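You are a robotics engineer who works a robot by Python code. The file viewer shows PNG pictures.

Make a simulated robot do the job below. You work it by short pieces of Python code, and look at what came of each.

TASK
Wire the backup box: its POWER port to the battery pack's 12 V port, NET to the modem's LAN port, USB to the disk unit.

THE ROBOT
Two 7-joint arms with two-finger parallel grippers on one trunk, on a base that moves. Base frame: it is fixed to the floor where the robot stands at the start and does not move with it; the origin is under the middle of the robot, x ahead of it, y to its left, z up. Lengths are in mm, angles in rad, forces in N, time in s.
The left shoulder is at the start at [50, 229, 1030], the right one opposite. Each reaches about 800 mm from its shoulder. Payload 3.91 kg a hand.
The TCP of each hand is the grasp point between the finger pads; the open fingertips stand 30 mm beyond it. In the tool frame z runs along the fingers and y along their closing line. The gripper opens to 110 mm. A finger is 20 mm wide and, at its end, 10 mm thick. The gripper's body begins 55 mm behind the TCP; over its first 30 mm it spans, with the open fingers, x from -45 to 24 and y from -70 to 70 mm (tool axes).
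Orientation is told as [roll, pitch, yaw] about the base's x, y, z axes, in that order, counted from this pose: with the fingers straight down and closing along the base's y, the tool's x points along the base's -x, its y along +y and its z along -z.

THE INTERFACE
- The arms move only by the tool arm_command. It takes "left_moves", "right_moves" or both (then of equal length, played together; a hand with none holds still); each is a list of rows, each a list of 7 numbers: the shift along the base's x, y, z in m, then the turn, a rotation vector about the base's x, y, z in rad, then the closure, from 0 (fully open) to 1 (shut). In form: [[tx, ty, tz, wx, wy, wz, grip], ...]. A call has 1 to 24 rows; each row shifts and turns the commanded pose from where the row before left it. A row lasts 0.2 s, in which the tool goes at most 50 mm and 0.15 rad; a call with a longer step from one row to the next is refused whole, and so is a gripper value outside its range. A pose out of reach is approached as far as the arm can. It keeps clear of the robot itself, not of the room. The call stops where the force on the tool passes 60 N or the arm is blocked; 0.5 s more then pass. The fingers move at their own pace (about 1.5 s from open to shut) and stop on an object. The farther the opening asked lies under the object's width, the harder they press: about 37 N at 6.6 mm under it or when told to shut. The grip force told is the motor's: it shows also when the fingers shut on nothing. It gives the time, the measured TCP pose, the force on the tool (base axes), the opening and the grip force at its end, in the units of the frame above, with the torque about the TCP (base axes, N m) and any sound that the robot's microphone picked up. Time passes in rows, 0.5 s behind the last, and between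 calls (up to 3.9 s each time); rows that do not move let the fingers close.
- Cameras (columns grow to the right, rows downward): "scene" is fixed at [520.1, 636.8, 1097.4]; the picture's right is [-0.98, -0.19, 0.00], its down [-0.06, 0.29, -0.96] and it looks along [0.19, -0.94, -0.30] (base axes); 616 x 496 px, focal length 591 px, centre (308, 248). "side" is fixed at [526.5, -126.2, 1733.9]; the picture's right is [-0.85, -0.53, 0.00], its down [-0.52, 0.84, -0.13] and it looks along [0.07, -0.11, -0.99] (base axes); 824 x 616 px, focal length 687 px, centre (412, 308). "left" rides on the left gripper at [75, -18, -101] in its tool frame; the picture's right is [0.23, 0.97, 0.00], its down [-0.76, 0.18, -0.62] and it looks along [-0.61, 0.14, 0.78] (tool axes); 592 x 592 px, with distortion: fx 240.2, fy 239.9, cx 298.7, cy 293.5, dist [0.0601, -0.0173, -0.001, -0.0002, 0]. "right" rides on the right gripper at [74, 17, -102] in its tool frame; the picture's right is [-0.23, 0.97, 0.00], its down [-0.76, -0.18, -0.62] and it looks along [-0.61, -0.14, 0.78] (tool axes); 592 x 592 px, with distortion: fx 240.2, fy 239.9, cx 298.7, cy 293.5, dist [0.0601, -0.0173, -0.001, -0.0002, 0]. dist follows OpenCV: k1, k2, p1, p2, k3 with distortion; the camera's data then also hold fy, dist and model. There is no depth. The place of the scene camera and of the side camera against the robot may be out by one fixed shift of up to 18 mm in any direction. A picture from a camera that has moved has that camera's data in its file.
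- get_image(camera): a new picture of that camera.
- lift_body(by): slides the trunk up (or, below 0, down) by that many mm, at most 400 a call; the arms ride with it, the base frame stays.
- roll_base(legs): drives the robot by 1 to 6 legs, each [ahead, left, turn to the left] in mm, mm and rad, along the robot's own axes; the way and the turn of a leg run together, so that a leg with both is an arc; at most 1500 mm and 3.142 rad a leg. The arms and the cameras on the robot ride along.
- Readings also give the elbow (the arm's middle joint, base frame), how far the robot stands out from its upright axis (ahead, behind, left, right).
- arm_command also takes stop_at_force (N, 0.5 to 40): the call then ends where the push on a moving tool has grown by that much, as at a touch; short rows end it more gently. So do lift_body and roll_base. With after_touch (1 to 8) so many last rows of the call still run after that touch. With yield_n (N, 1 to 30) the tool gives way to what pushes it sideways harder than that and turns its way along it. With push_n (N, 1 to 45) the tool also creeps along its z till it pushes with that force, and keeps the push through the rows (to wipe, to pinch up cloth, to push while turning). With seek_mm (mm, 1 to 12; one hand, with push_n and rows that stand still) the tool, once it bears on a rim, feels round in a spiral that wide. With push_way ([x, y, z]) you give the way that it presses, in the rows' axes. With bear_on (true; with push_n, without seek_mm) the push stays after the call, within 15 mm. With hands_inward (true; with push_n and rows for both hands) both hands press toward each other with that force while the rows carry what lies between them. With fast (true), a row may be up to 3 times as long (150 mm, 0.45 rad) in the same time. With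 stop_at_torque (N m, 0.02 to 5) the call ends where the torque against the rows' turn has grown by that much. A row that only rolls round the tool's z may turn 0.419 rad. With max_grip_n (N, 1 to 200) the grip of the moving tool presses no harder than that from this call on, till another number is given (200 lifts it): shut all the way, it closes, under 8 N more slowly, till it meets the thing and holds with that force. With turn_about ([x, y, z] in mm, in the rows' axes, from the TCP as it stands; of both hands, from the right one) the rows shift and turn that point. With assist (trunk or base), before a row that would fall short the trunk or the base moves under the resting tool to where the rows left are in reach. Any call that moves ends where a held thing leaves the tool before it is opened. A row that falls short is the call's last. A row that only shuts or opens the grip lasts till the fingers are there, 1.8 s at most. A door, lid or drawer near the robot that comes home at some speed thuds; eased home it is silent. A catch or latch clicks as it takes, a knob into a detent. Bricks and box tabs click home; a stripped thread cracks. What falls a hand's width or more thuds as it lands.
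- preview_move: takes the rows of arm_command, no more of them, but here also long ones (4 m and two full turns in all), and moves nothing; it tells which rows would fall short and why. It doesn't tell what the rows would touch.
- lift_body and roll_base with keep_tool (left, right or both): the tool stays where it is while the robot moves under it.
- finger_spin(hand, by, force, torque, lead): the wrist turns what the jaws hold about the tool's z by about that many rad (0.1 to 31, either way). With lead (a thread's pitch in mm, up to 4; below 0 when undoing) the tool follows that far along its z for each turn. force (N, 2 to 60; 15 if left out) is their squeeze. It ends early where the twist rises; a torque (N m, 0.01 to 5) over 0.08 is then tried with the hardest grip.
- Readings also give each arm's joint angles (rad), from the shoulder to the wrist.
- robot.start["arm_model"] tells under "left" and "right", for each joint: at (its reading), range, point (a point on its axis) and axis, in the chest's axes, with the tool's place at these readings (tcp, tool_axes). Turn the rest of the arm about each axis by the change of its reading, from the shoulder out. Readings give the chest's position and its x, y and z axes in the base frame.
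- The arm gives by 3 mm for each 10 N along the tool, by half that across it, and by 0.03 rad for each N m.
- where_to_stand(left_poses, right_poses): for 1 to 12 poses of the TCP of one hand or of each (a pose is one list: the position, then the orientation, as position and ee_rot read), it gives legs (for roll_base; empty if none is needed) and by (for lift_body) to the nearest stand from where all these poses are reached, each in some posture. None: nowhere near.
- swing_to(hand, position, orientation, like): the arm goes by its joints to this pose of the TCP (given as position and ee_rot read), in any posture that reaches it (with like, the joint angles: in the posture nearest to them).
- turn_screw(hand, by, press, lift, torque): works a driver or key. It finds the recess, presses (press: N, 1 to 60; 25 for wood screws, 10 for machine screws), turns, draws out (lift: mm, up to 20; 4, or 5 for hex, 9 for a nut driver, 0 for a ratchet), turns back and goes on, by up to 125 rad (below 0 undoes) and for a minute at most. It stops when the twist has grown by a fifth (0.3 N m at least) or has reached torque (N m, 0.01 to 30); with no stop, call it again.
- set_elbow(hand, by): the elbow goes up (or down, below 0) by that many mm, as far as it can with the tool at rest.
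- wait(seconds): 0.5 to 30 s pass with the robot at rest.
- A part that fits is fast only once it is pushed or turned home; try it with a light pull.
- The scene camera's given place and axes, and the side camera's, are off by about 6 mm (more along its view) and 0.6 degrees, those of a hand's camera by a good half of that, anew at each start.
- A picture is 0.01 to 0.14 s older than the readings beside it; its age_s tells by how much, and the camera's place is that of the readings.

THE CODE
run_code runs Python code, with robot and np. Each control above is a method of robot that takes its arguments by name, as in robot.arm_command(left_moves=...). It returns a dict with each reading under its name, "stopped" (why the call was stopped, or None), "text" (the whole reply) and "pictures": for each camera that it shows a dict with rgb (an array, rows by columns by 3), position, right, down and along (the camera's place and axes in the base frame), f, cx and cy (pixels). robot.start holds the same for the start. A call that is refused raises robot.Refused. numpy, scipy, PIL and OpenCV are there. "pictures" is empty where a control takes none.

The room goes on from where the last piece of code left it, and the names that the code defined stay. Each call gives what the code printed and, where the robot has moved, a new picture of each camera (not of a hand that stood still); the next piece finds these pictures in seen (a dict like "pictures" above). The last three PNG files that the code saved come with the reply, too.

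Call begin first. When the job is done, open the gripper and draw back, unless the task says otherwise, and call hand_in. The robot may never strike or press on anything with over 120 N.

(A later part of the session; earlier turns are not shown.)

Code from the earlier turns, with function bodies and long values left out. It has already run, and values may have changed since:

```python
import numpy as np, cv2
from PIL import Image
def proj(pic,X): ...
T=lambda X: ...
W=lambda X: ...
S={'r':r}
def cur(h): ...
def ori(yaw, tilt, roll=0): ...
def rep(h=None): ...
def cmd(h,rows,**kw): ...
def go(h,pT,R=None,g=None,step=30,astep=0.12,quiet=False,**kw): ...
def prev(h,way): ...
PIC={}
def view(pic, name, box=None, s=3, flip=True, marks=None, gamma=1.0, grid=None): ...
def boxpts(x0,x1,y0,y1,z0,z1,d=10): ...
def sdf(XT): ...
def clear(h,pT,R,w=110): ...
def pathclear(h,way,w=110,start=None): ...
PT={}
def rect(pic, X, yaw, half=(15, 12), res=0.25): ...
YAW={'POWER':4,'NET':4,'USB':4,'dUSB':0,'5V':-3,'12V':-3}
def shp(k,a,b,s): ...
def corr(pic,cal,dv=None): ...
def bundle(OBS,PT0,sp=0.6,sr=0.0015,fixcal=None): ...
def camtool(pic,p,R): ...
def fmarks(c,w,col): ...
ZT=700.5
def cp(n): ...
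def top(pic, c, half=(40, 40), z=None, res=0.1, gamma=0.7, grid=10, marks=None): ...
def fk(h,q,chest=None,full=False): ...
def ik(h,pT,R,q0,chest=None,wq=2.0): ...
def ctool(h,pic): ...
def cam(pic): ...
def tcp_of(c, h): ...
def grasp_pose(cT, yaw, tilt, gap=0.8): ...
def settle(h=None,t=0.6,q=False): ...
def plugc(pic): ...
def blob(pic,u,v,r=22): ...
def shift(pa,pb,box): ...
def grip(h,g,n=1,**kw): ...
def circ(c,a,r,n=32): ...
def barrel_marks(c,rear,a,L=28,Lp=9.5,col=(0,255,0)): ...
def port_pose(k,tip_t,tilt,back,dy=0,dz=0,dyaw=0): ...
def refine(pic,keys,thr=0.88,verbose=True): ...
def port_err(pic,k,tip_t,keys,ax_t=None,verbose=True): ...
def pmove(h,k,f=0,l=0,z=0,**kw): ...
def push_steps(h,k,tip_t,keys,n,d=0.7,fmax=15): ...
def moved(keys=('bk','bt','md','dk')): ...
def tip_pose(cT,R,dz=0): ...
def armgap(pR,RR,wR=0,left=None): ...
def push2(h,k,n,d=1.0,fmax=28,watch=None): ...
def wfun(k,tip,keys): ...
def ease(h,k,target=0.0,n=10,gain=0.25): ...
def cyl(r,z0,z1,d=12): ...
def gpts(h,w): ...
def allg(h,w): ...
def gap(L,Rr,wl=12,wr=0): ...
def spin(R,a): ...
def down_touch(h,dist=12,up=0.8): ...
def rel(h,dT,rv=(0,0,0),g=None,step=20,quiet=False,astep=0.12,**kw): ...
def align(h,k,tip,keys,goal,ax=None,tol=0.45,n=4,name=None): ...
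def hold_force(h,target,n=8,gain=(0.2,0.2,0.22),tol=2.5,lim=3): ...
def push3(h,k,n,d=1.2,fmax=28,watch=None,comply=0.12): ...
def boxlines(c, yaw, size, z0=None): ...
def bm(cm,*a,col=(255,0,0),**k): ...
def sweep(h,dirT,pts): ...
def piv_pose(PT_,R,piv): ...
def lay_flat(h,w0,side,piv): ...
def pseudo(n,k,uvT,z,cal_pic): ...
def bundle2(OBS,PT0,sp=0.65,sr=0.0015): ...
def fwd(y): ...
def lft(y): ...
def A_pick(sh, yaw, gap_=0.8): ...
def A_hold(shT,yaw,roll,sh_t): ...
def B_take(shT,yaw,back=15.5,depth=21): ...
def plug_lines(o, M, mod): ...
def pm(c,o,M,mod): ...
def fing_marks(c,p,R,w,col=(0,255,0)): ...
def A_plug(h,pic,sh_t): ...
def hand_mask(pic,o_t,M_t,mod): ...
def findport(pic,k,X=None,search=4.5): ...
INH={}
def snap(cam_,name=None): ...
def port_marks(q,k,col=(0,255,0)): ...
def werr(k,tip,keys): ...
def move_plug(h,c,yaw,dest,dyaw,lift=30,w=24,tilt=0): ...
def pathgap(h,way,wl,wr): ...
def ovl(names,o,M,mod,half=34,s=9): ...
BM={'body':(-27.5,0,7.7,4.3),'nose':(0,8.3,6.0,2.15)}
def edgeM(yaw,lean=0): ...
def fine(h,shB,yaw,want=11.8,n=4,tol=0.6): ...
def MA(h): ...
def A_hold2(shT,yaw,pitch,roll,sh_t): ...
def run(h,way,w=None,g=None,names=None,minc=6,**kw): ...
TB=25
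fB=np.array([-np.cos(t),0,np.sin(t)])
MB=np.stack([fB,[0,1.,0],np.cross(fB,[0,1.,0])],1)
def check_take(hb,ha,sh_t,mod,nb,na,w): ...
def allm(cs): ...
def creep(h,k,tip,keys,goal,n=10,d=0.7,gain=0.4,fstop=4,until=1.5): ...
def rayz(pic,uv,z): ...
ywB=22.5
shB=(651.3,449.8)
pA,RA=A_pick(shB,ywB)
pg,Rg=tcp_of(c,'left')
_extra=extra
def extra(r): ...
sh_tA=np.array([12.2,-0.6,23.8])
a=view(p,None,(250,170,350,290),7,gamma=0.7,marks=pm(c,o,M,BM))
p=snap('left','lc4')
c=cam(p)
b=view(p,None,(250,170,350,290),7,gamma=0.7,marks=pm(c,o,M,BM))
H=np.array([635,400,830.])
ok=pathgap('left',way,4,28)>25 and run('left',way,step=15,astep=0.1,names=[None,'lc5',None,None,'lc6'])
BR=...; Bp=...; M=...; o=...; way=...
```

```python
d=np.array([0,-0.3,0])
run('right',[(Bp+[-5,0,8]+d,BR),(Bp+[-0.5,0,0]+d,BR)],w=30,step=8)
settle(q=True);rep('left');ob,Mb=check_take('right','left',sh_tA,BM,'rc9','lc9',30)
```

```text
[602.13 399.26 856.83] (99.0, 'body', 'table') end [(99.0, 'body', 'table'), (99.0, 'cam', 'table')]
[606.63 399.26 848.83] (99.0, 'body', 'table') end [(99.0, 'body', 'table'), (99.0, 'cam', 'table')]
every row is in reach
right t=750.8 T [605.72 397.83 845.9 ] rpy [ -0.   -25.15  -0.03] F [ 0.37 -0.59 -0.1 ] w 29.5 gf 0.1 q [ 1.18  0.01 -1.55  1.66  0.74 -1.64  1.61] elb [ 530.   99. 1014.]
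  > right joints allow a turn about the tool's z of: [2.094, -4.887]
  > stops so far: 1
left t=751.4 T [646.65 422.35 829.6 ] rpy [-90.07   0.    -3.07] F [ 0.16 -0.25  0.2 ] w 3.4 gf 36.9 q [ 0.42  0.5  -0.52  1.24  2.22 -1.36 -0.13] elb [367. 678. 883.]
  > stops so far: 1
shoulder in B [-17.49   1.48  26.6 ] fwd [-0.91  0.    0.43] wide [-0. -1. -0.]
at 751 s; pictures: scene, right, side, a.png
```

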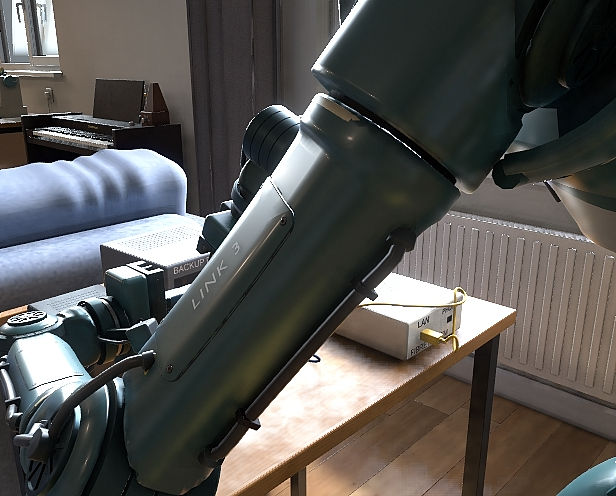

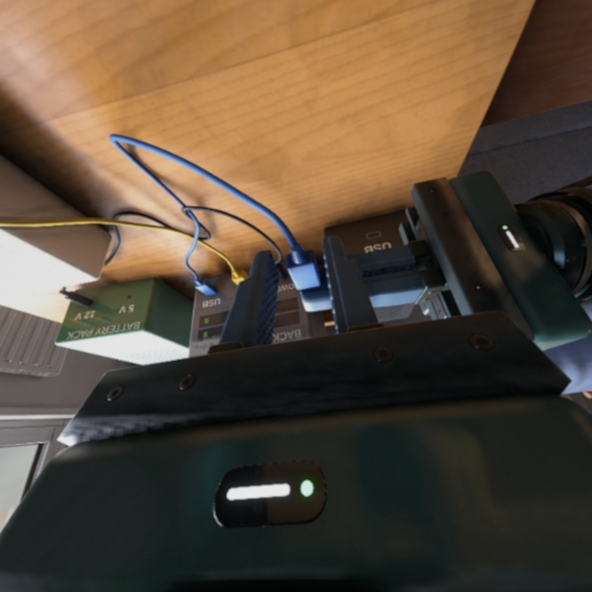

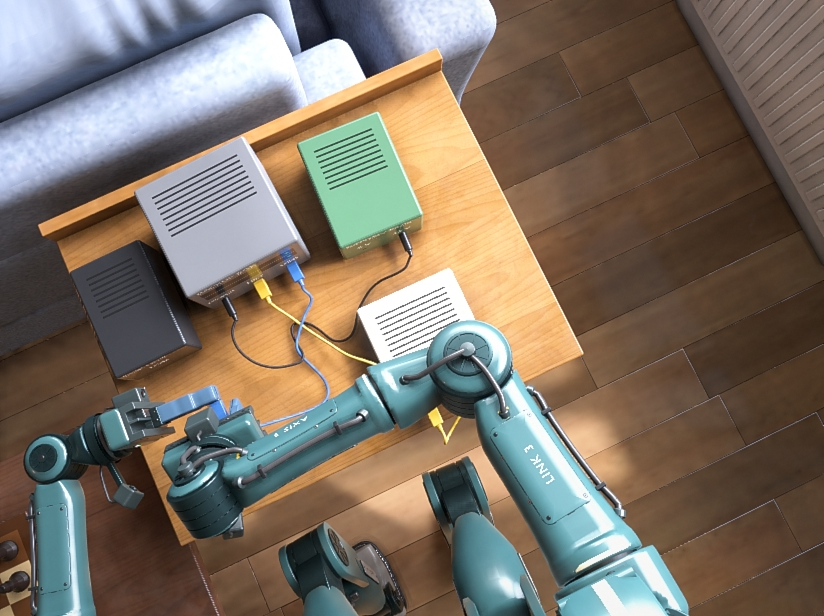

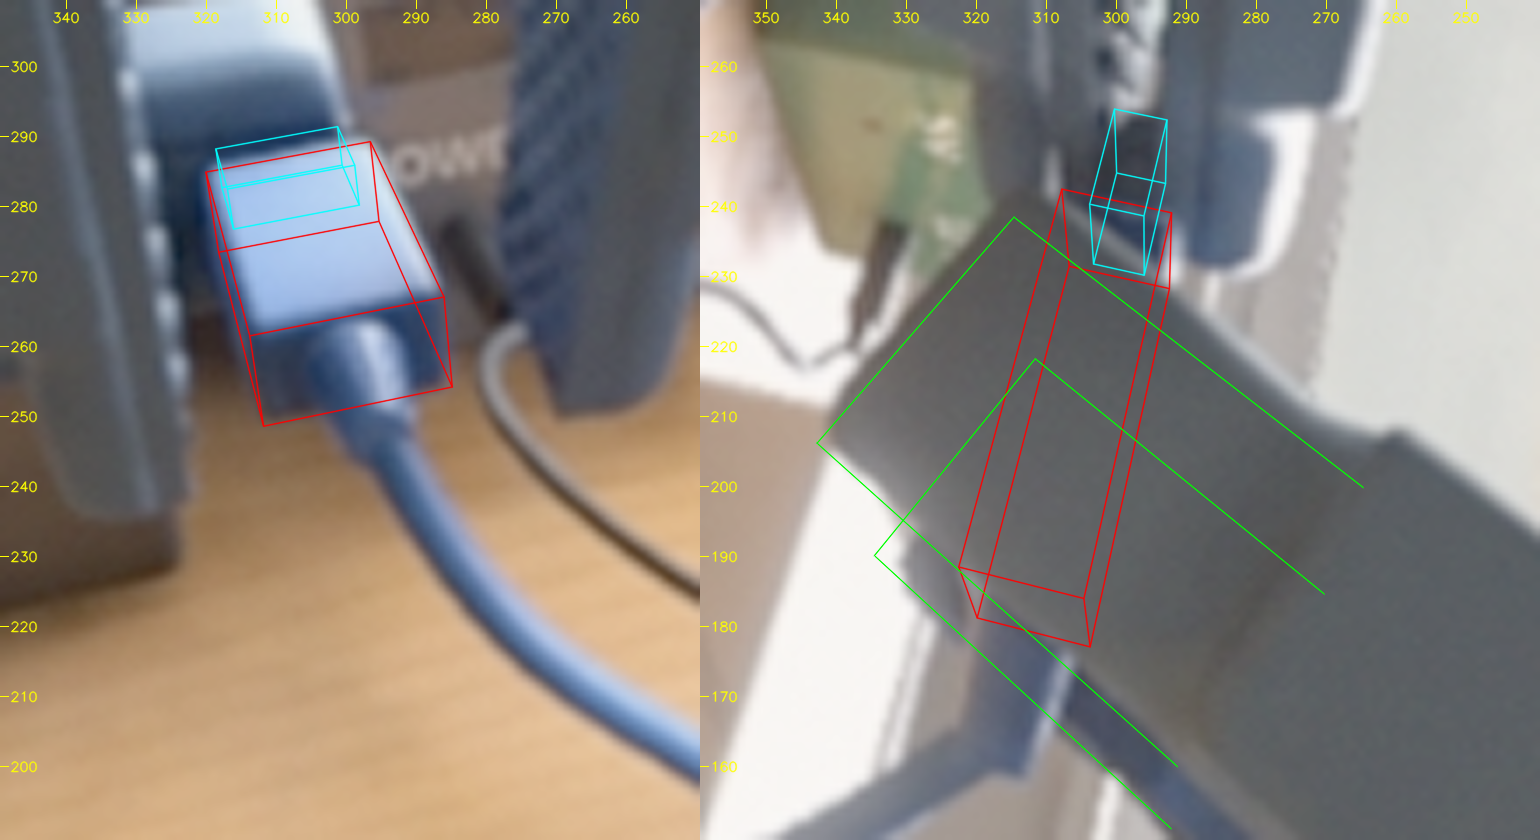

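```python
rel('right',[0,0.9,0],quiet=True);settle(q=True)
ob,Mb=check_take('right','left',sh_tA,BM,'rc10','lc10',30)
if abs(ob[1])<1.7 and ob[0]<-14.5:
    grip('right',1-21/110);grip('right',1.0,max_grip_n=35)
    settle();ob,Mb=check_take('right','left',sh_tA,BM,'rc11','lc11',15)
    if 13.5<S['r']['right_grip_width']<17:
        grip('left',1-18/110)
        rel('left',[10,8,0],step=8);rel('left',[12,40,0])
        settle(q=True);pb=snap('right','rc12');pa=snap('left','lc12')
        pB,RB=tcp_of(cam(pb),'right');ob=ob*[1,0,1]+[0,-0.1,0];o=pB+RB@ob;M=RB@MB
        a=view(pb,None,(250,200,350,320),7,gamma=0.6,marks=pm(cam(pb),o,M,BM))
        uv=proj(cam(pa),o);b=view(pa,None,(uv[0]-40,uv[1]-40,uv[0]+40,uv[1]+40),10,gamma=0.6,marks=pm(cam(pa),o,M,BM))
        b=cv2.copyMakeBorder(b,0,a.shape[0]-b.shape[0],0,0,0)
        Image.fromarray(np.hstack([a,b])).save('b.png');print(ob)
```

```text
shoulder in B [-15.85   0.93  26.59] fwd [-0.91 -0.    0.43] wide [-0. -1. -0.]
right t=753.2 T [607.47 399.75 846.9 ] rpy [  0.06 -25.15  -0.03] F [-0.1  -0.41  0.7 ] w 20.5 gf 0.1 q [ 1.18  0.01 -1.55  1.65  0.74 -1.64  1.61] elb [ 522.  100. 1015.]
  > right joints allow a turn about the tool's z of: [2.094, -4.887]
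  > stops so far: 1
right t=753.8 T [607.45 399.98 847.  ] rpy [  0.06 -25.15  -0.03] F [-0.13  0.39 -0.4 ] w 14.6 gf 37.0 q [ 1.18  0.01 -1.55  1.65  0.74 -1.63  1.61] elb [ 522.  100. 1015.]
  > right joints allow a turn about the tool's z of: [2.094, -4.887]
  > stops so far: 1
left t=754.4 T [646.64 421.99 829.6 ] rpy [-90.07   0.    -3.07] F [-0.71 -0.56 -0.1 ] w 3.4 gf 37.0 q [ 0.42  0.5  -0.52  1.24  2.22 -1.36 -0.13] elb [367. 678. 883.]
right t=754.4 T [607.45 399.98 846.9 ] rpy [  0.06 -25.15   0.03] F [-0.25  0.78  0.  ] w 14.6 gf 37.3 q [ 1.18  0.01 -1.55  1.65  0.74 -1.63  1.6 ] elb [ 525.   99. 1016.]
  > stops so far: 1
shoulder in B [-15.95   0.3   26.47] fwd [-0.91 -0.    0.43] wide [ 0. -1. -0.]
left t=755.0 T [646.72 422.04 829.6 ] rpy [-90.07   0.    -3.07] F [-0.31 -0.07  0.6 ] w 18.4 gf 0.2 q [ 0.42  0.5  -0.52  1.24  2.22 -1.36 -0.13] elb [367. 678. 883.]
  > left joints allow a turn about the tool's z of: [2.967, -3.316]
  > stops so far: 1
left t=755.9 T [658.03 431.11 829.4 ] rpy [-90.07   0.    -3.07] F [-0.06 -0.28 -0.6 ] w 18.4 gf 0.1 q [ 0.45  0.49 -0.51  1.18  2.23 -1.4  -0.15] elb [376. 675. 889.]
  > left joints allow a turn about the tool's z of: [2.967, -3.316]
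  > stops so far: 1
left t=756.9 T [668.18 471.3  828.4 ] rpy [-90.07   0.    -3.07] F [-0.38  1.18 -0.2 ] w 18.4 gf 0.0 q [ 0.5   0.51 -0.48  1.06  2.24 -1.51 -0.18] elb [390. 682. 898.]
  > left joints allow a turn about the tool's z of: [2.793, -3.316]
  > stops so far: 1
[-15.95  -0.1   26.47]
at 758 s; pictures: scene, right, left, side, a.png, b.png
```

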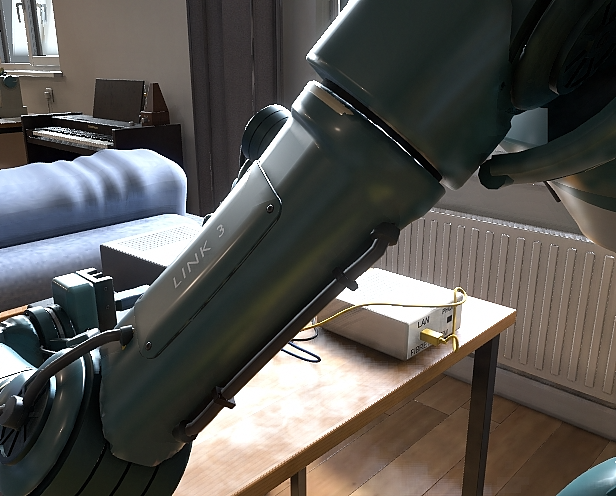

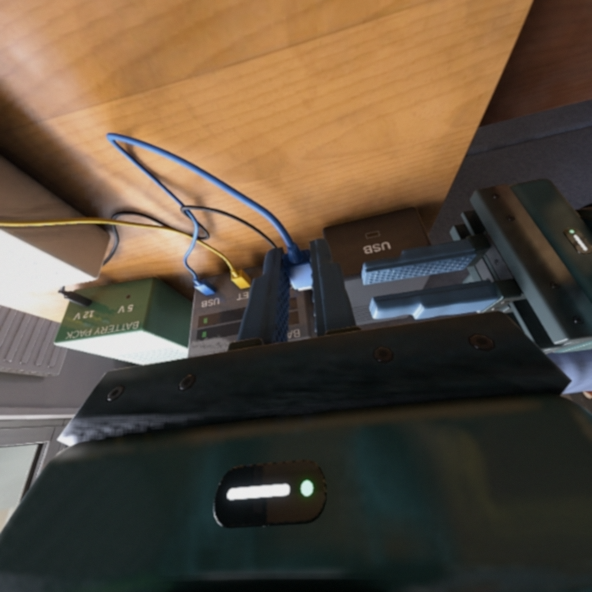

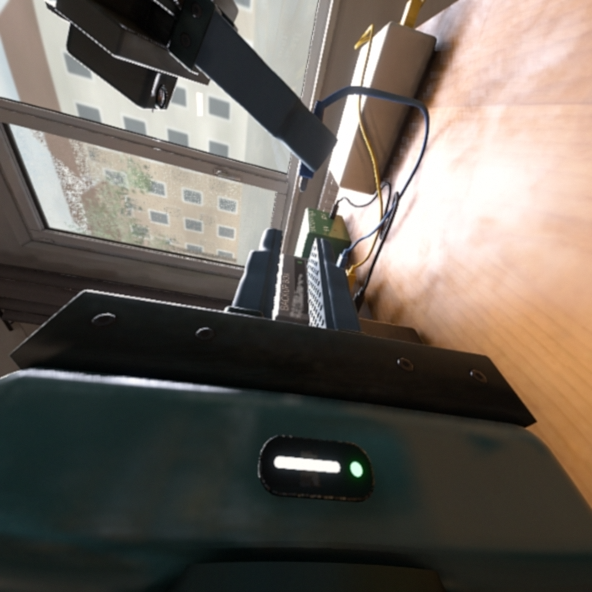

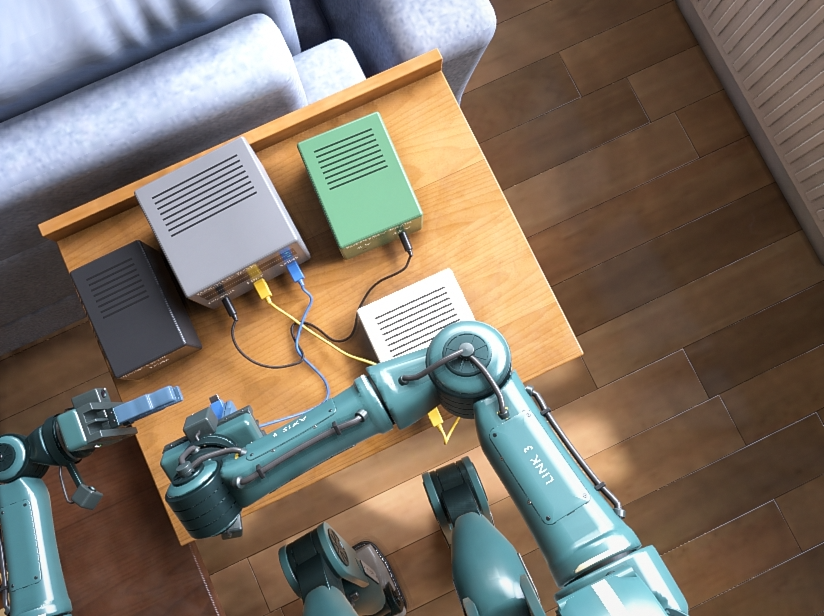

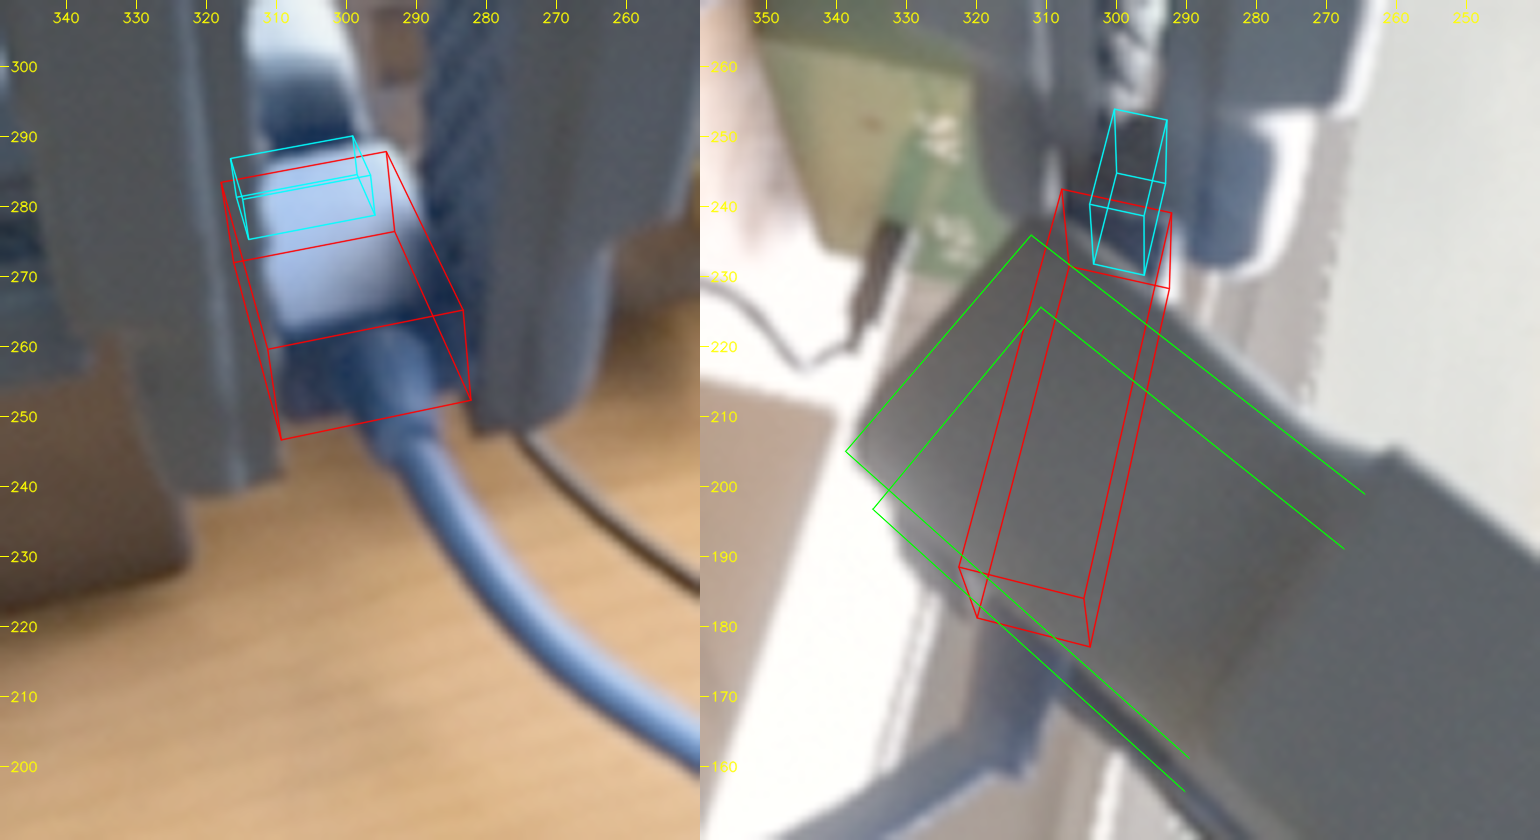

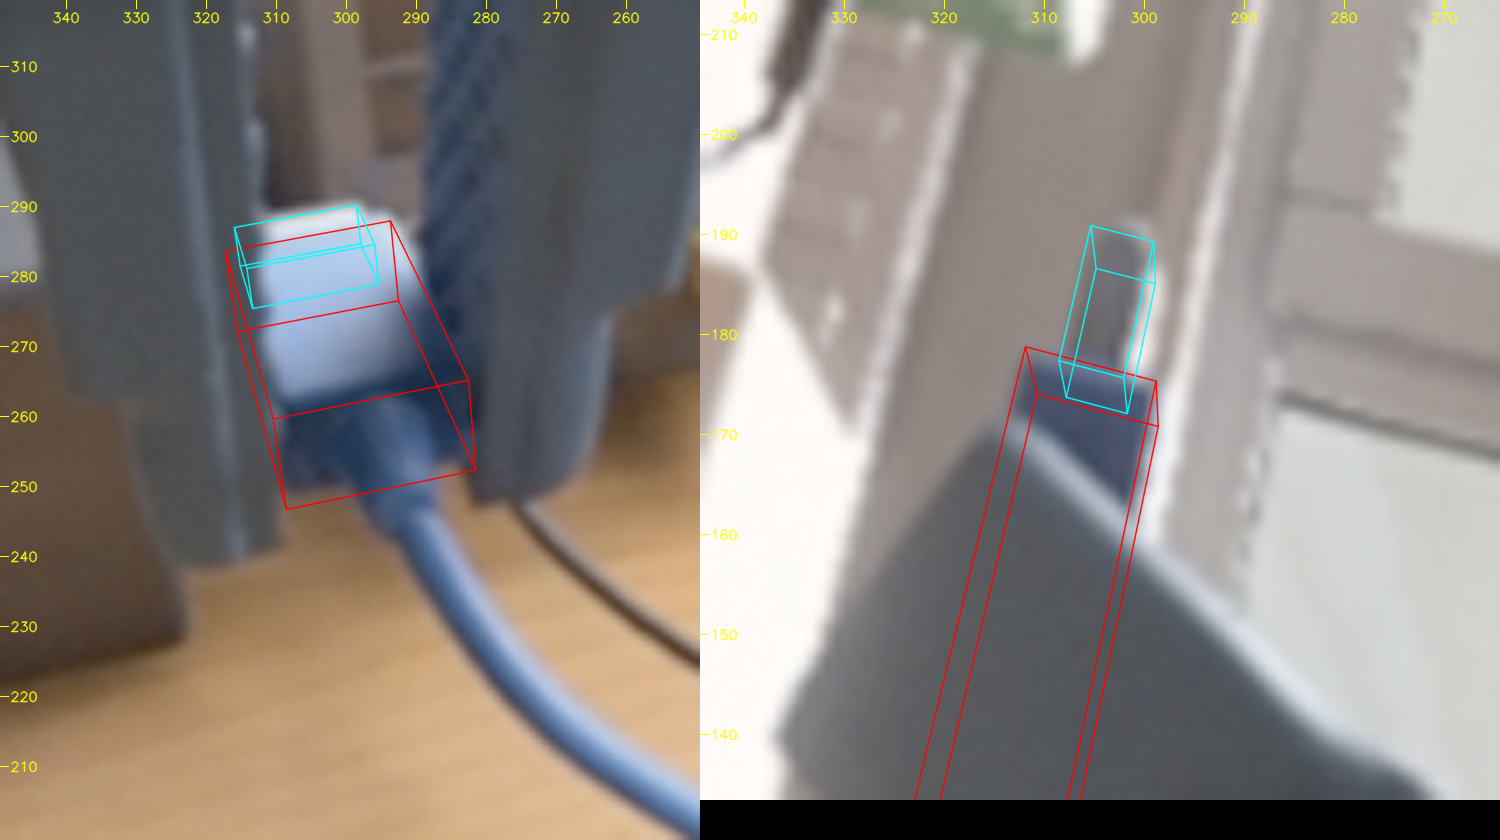

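```python
ob=np.array([-16.2,-0.1,25.9]);tipB=ob+fB*8.3;INH['right']=(ob,MB,BM)
RhD=ori(-90,33);pHD=tip_pose([808,483,782],RhD,6)
way=[([680,490,885],cur('left')[1]),([760,520,890],RhD),(pHD+[0,0,30],RhD)]
if pathgap('left',way,19,15)>25: run('left',way,g=1.0)
way=[port_pose('dUSB',tipB,TB,60,-20,50),port_pose('dUSB',tipB,TB,30,0,5),port_pose('dUSB',tipB,TB,-12)]
pathgap('right',way,0,15);pathclear('right',way,15);prev('right',way);
p=snap('left','ld0');c=cam(p)
Image.fromarray(top(c,(810,470),(100,80),z=782,res=0.25,grid=20)).save('a.png')
```

```text
hand gap [37.0, 62.5, 111.7]
[680 490 885] (29.5, 'body', 'dk') end [(44.2, 'body', 'dk'), (85.0, 'fing', 'dk')]
[760 520 890] (44.2, 'body', 'dk') end [(77.4, 'fing', 'dk'), (99.0, 'body', 'table')]
[808.   499.34 843.16] (30.6, 'fing', 'dk') end [(30.6, 'fing', 'dk'), (92.4, 'fing', 'bk')]
every row is in reach
left t=763.0 T [805.77 499.26 844.5 ] rpy [  0.   -32.95 -89.98] F [-0.21  0.34  0.2 ] w 0.1 gf 26.8 q [ 1.1   0.39 -0.81  0.74  1.44 -1.49 -1.41] elb [ 509.  644. 1012.]
  > left joints allow a turn about the tool's z of: [1.571, -4.363]
  > stops so far: 1
hand gap [97.5, 81.3, 47.8]
[634.15 449.08 798.23] (66.3, 'fing', 'table') end [(66.3, 'fing', 'table'), (72.0, 'fing', 'dk')]
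[663.97 469.34 753.23] (21.3, 'fing', 'table') end [(21.3, 'fing', 'table'), (42.1, 'fing', 'dk')]
[705.97 469.71 748.23] (0.1, 'fing', 'dk') end [(0.1, 'fing', 'dk'), (16.3, 'fing', 'table')]
every row is in reach
at 763 s; pictures: scene, left, side, a.png
```

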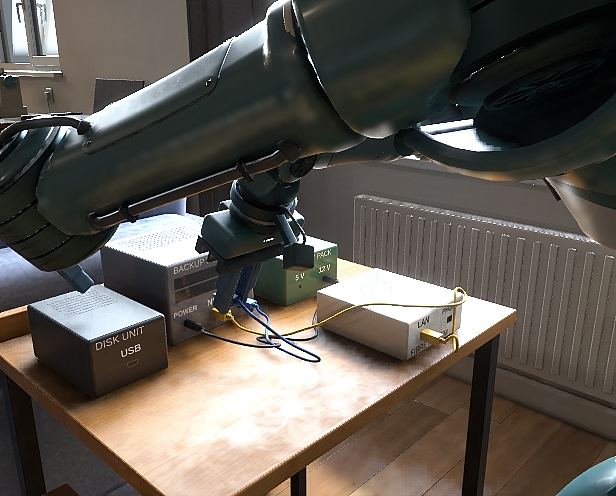

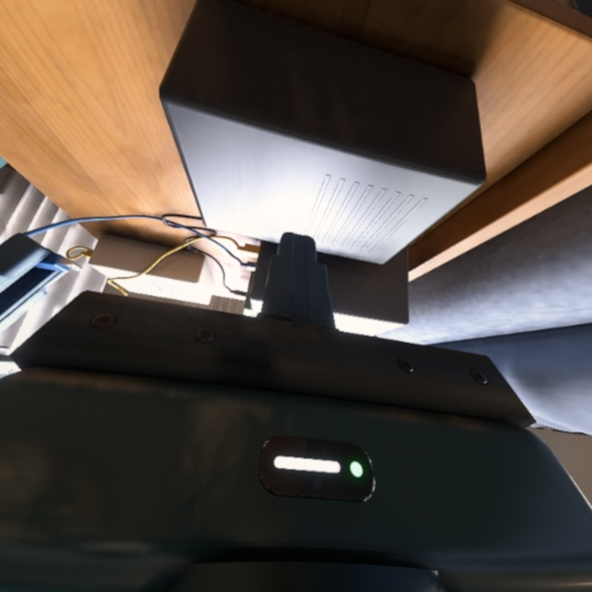

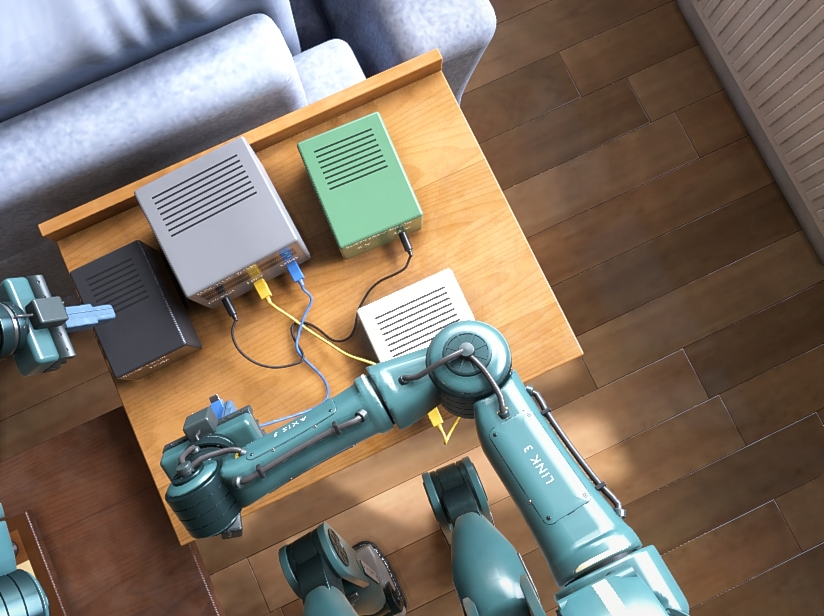

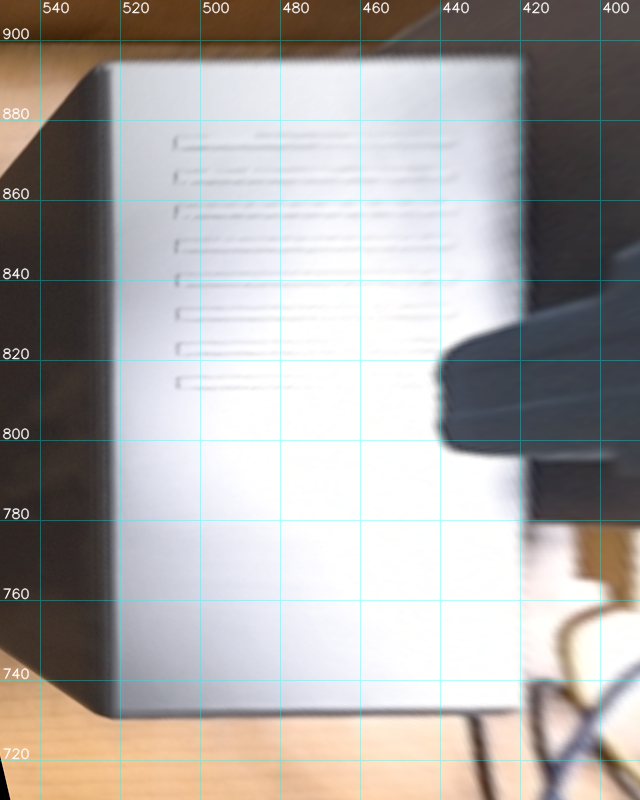

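```python
YAW['dUSB']=0.55
obsD=[];names=[]
for i,(b,dy,dz) in enumerate([(60,-35,50),(35,-35,8),(32,32,8),(28,0,2)]):
    pp,Ru=port_pose('dUSB',tipB,TB,b,dy,dz)
    if pathgap('right',[(pp,Ru)],0,15)<25: break
    r=go('right',pp,Ru,step=15,quiet=True);settle(q=True);p=snap('right','rd%d'%i);names.append('rd%d'%i);c=cam(p)
    uv,cc,ab=findport(c,'dUSB',search=5);print(i,T(cur('right')[0]).round(1),T(S['r']['right_force']).round(1),uv.round(1),'%.2f'%cc,np.round(ab,1));obsD.append((c,uv,cc))
ims=[]
for n in names:
    c=cam(PIC[n]);uv=proj(c,PT['dUSB']);x0,y0=int(uv[0])-35,int(uv[1])-25
    ims.append(view(PIC[n],None,(x0,y0,x0+70,y0+50),10,gamma=0.5,marks=port_marks(c,'dUSB')))
Image.fromarray(np.vstack([np.hstack(ims[i:i+2]) for i in (0,2)])).save('a.png');rep('right')
```

```text
hand gap [104.4]
0 [634.9 432.1 798.7] [-0.4  0.2 -0.1] [349.1 263. ] 0.90 [-0.3 -0.9]
hand gap [98.9]
1 [660.  434.9 755.6] [-0.5 -0.3 -0.4] [355.3 292.9] 0.94 [ 0.9 -0.7]
hand gap [74.3]
2 [661.3 495.4 754.4] [-0.6 -0.3 -0.3] [287.6 309.7] 0.28 [-4.9 -5.4]
hand gap [76.7]
3 [664.6 470.5 751.2] [-0.9 -0.3  0. ] [313.1 302.4] 0.90 [-0.2 -1. ]
right t=770.5 T [664.58 470.46 751.2 ] rpy [  0.06 -24.98   0.43] F [-0.87 -0.31  0.  ] w 14.6 gf 37.5 q [ 1.09 -0.3  -1.66  0.96  0.72 -1.27  1.43] elb [495. 193. 996.]
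  > stops so far: 1
at 770 s; pictures: scene, right, side, a.png
```

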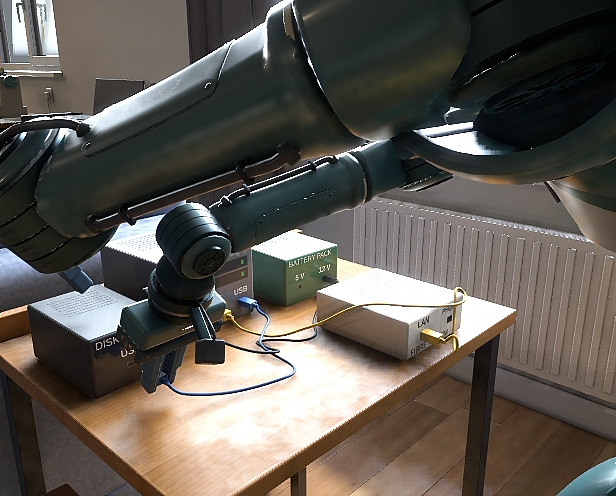

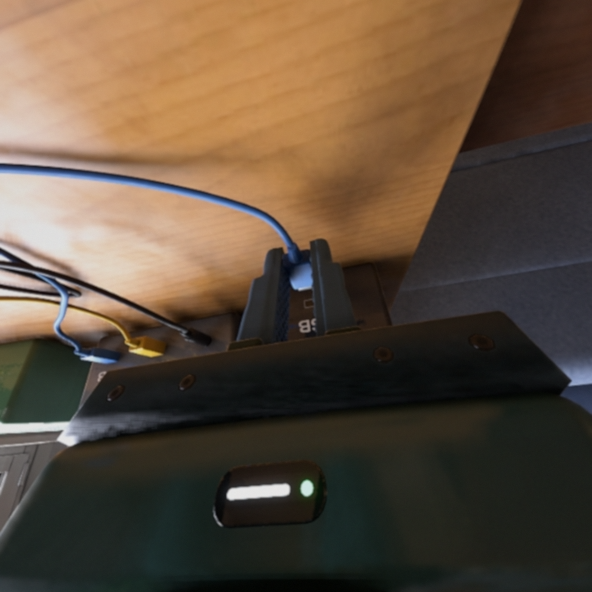

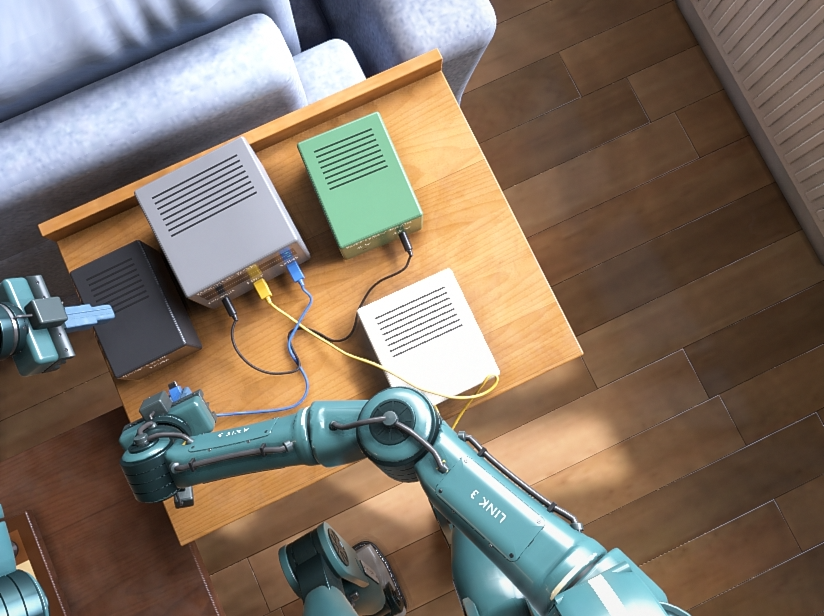

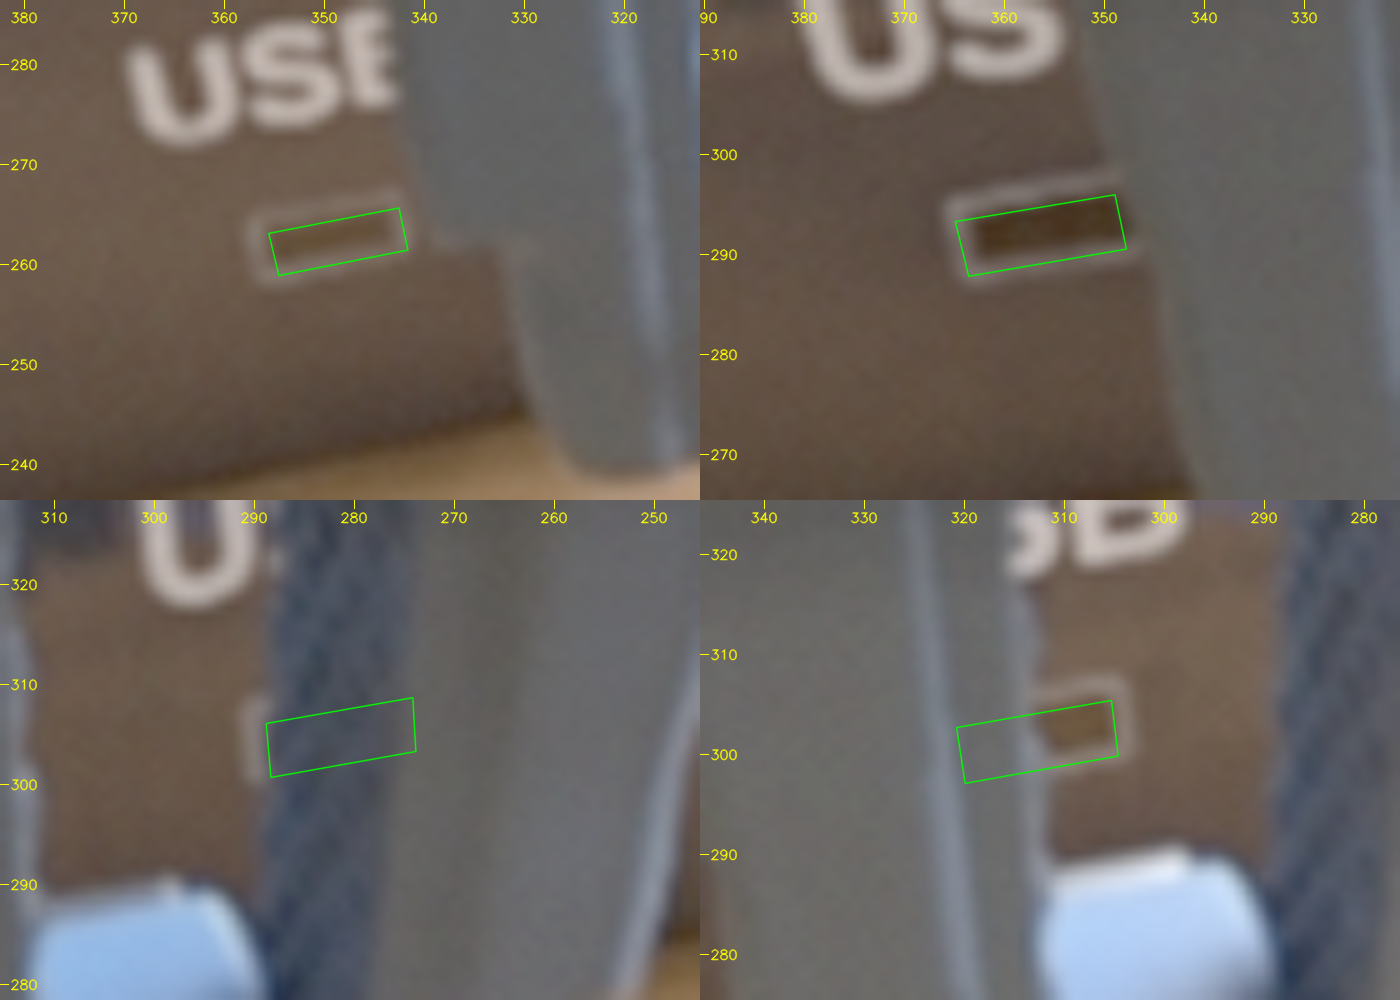

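```python
PT['dUSB']=W([727.6,469.8,732.4])
_refine=refine
def refine(pic,keys,thr=0.8,verbose=True): return _refine(pic,keys,thr,verbose)
go('left',pHD+[0,0,10],RhD,step=15,quiet=True)
rel('left',[0,0,-25],step=2,stop_at_force=3)
r=cmd('left',[[0,0,0,0,0,0,1.0]]*10,push_n=28,push_way=[0,0,-1],bear_on=True);rep()
pp,Ru=port_pose('dUSB',tipB,TB,9,0,0.3)
go('right',pp,Ru,step=4,quiet=True);settle(q=True)
p=snap('right','rd5');e,q=port_err(p,'dUSB',tipB,['dUSB'],fB);pB,RB=tcp_of(q,'right')
view(p,'a.png',(270,260,340,320),16,gamma=0.5,marks=port_marks(q,'dUSB')+pm(q,pB+RB@ob,RB@MB,BM));rep()
```

```text
left t=773.1 T [810.11 499.49 812.1 ] rpy [  0.   -32.77 -89.93] F [ 0.56 -0.71  1.  ] w 0.1 gf 26.4 q [ 1.09  0.33 -0.81  0.61  1.42 -1.44 -1.5 ] elb [ 511.  627. 1004.]
STOPPED: stopped in row 7 (left hand): the force on the tool changed by as much as was asked; the commanded pose now lies on the row's line, as far along as the tool got
  > left joints allow a turn about the tool's z of: [1.396, -4.538]
  > stops so far: 1
  > stopped in row 7 (left hand): the force on the tool changed by as much as was asked; the commanded pose now lies on the row's line, as far along as the tool got
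left t=775.3 T [810.1  500.07 811.9 ] rpy [  0.29 -33.8  -90.56] F [-9.4   2.97 28.6 ] w 0.1 gf 26.6 q [ 1.11  0.31 -0.81  0.55  1.43 -1.44 -1.55] elb [ 513.  623. 1007.]
right t=775.3 T [661.3  469.47 753.2 ] rpy [  0.11 -25.1    0.54] F [ 0.24 -0.2   0.2 ] w 14.6 gf 37.0 q [ 1.09 -0.3  -1.66  0.96  0.71 -1.27  1.43] elb [496. 191. 992.]
  > left joints allow a turn about the tool's z of: [1.396, -4.538]
  > stops so far: 1
   dUSB ncc 0.97 off [-0.6 -0.4]
   pose shift [-0.19 -0.54 -0.27] [-0.    0.01 -0.01] res [-0.05 -0.02]
tip rel port (fwd,left,up): [-5.89 -0.45 -1.5 ] axis yaw -0.11 pitch 0.07
left t=778.3 T [810.1  500.07 811.9 ] rpy [  0.29 -33.8  -90.56] F [-9.05  2.6  28.1 ] w 0.1 gf 27.1 q [ 1.11  0.31 -0.81  0.55  1.43 -1.44 -1.55] elb [ 513.  621. 1012.]
right t=778.3 T [687.29 469.21 748.1 ] rpy [ -0.11 -25.04   0.54] F [0.42 0.26 0.3 ] w 14.6 gf 36.9 q [ 1.09 -0.35 -1.64  0.81  0.73 -1.2   1.33] elb [490. 204. 995.]
  > stops so far: 1
at 778 s; pictures: scene, right, left, side, a.png
```

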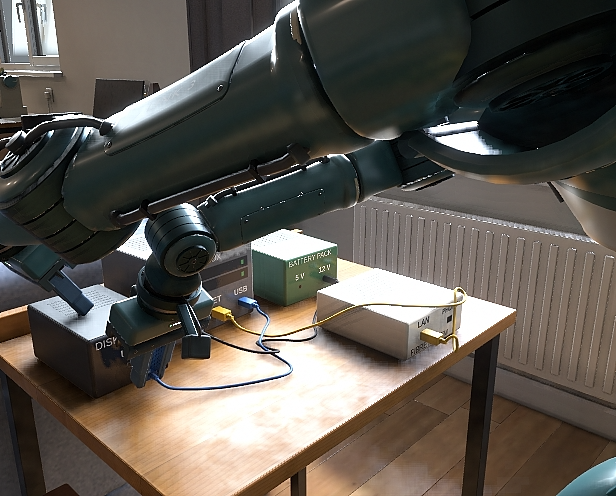

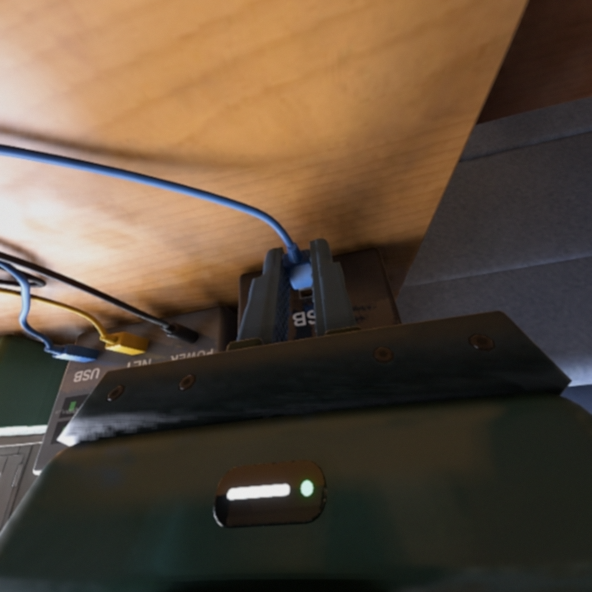

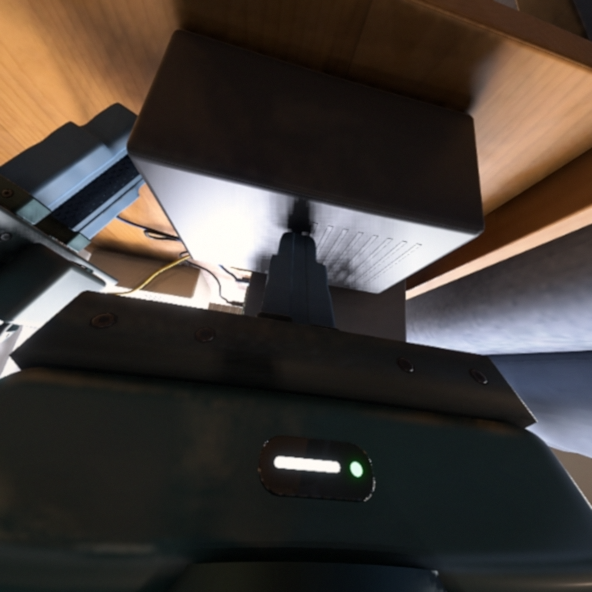

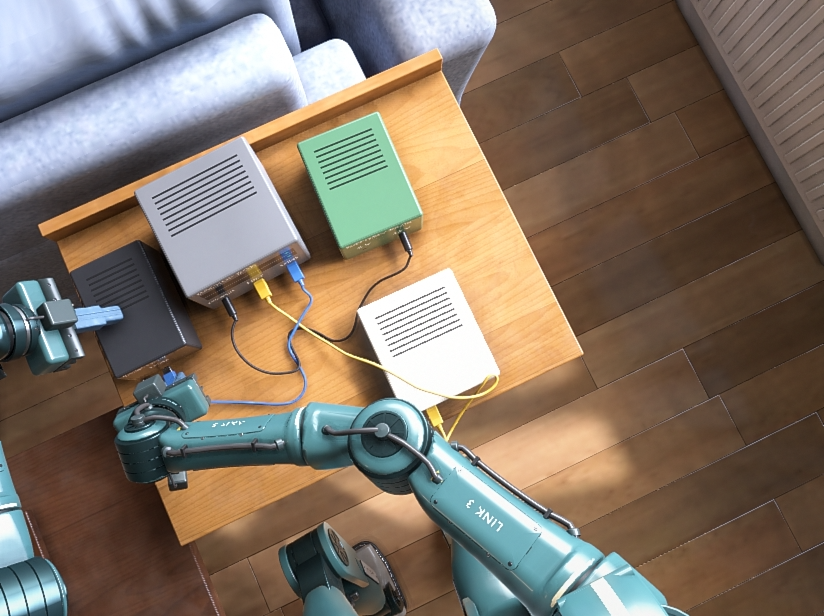

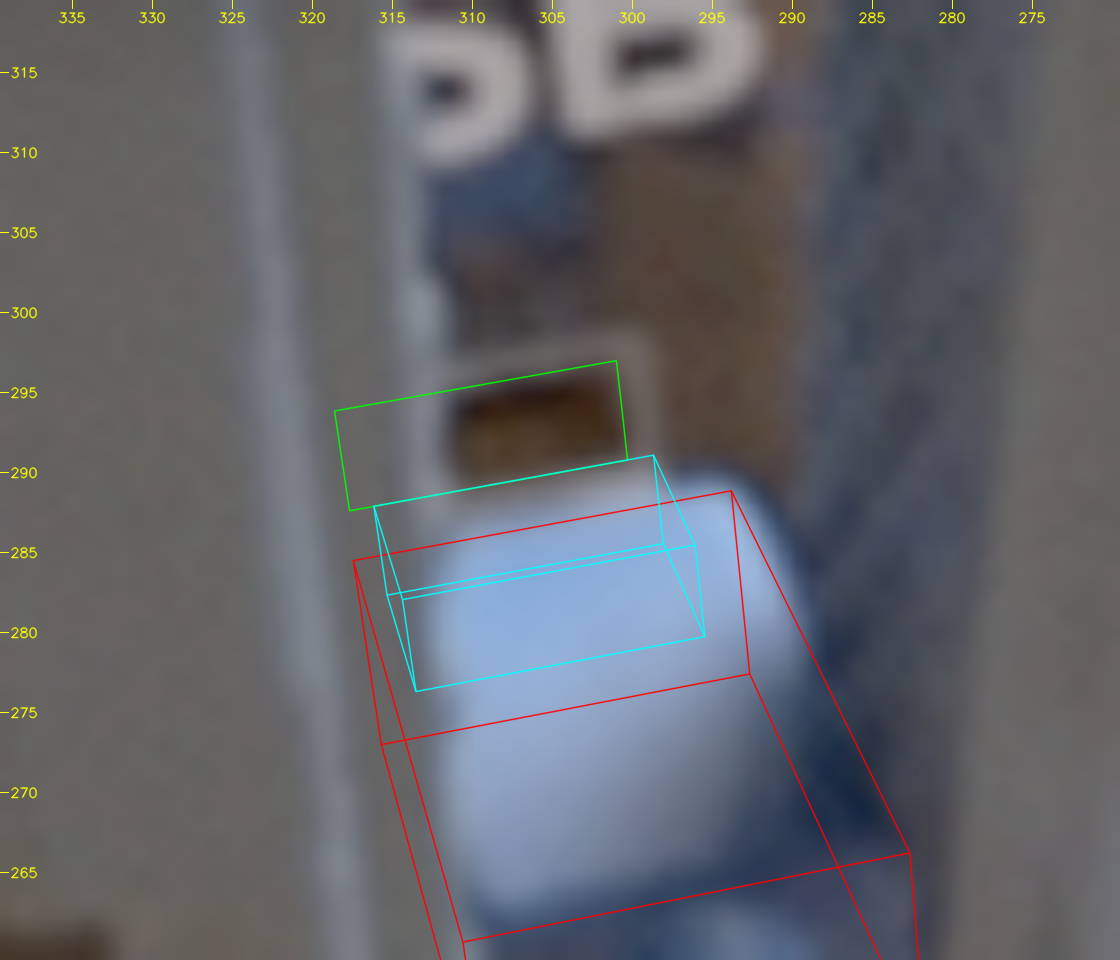

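```python
pmove('right','dUSB',0,0.3,0.9,quiet=True)
p,e=creep('right','dUSB',tipB,['dUSB'],[0.3,0.4],n=14,fstop=3.5,until=1.0)
q=refine(p,['dUSB'],verbose=False);pB,RB=tcp_of(q,'right')
view(p,'a.png',(270,255,340,315),16,gamma=0.5,marks=port_marks(q,'dUSB'));rep()
```

```text
0 e [-6.6 -0.1 -0.3] F [0.2 0.4 0. ] M [0.01 0.02 0.  ] []
1 e [-5.   0.6  0.7] F [-0.   0.2  0. ] M [ 0.    0.   -0.01] []
2 e [-3.9  0.4  0.4] F [-0.1  0.4  0.2] M [ 0.01 -0.01 -0.02] []
3 e [-3.4  1.  -0.3] F [-0.3  0.1  0.1] M [-0.01  0.01  0.01] []
4 e [-3.2  0.8 -0.1] F [0.  0.3 0.2] M [0.02 0.04 0.03] []
5 e [-2.4  1.1  0.4] F [-0.1  0.1 -0.2] M [0.03 0.02 0.  ] []
6 e [-2.9 -0.2  0.4] F [0.1 0.1 0.2] M [0.02 0.01 0.01] []
7 e [-1.   0.3  0.4] F [-0.   0.3  0.2] M [ 0.03 -0.01 -0.02] []
8 e [ 0.1 -0.3 -0.1] F [-0.3 -0.3 -0. ] M [-0.01  0.06  0.02] []
9 e [ 0.1 -0.3 -0.1] F [-0.5 -0.5 -0.1] M [-0.01  0.09 -0.01] []
10 e [ 0.1 -0.2 -0.1] F [-0.5 -0.6 -0.1] M [-0.02  0.08  0.  ] []
11 e [ 0.4  0.4 -0.4] F [-1.2 -1.1  0.3] M [-0.01  0.04 -0.02] []
12 e [ 0.8 -0.1  0.3] F [-1.6 -0.7 -0.1] M [0.01 0.11 0.  ] []
13 e [2.1 1.1 0.8] F [-2.8  0.2 -0.3] M [-0.01  0.18  0.03] []
left t=791.3 T [810.15 499.99 811.9 ] rpy [  0.29 -33.8  -90.56] F [-9.07  1.88 26.8 ] w 0.1 gf 27.3 q [ 1.11  0.31 -0.81  0.55  1.43 -1.44 -1.55] elb [ 517.  620. 1013.]
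right t=791.3 T [695.01 470.26 751.4 ] rpy [  0.06 -24.81   0.49] F [-1.78  0.77  0.4 ] w 14.6 gf 36.5 q [ 1.09 -0.36 -1.62  0.76  0.74 -1.19  1.3 ] elb [489. 207. 998.]
  > right joints allow a turn about the tool's z of: [1.396, -4.363]
  > stops so far: 1
at 791 s; pictures: scene, right, side, a.png
```

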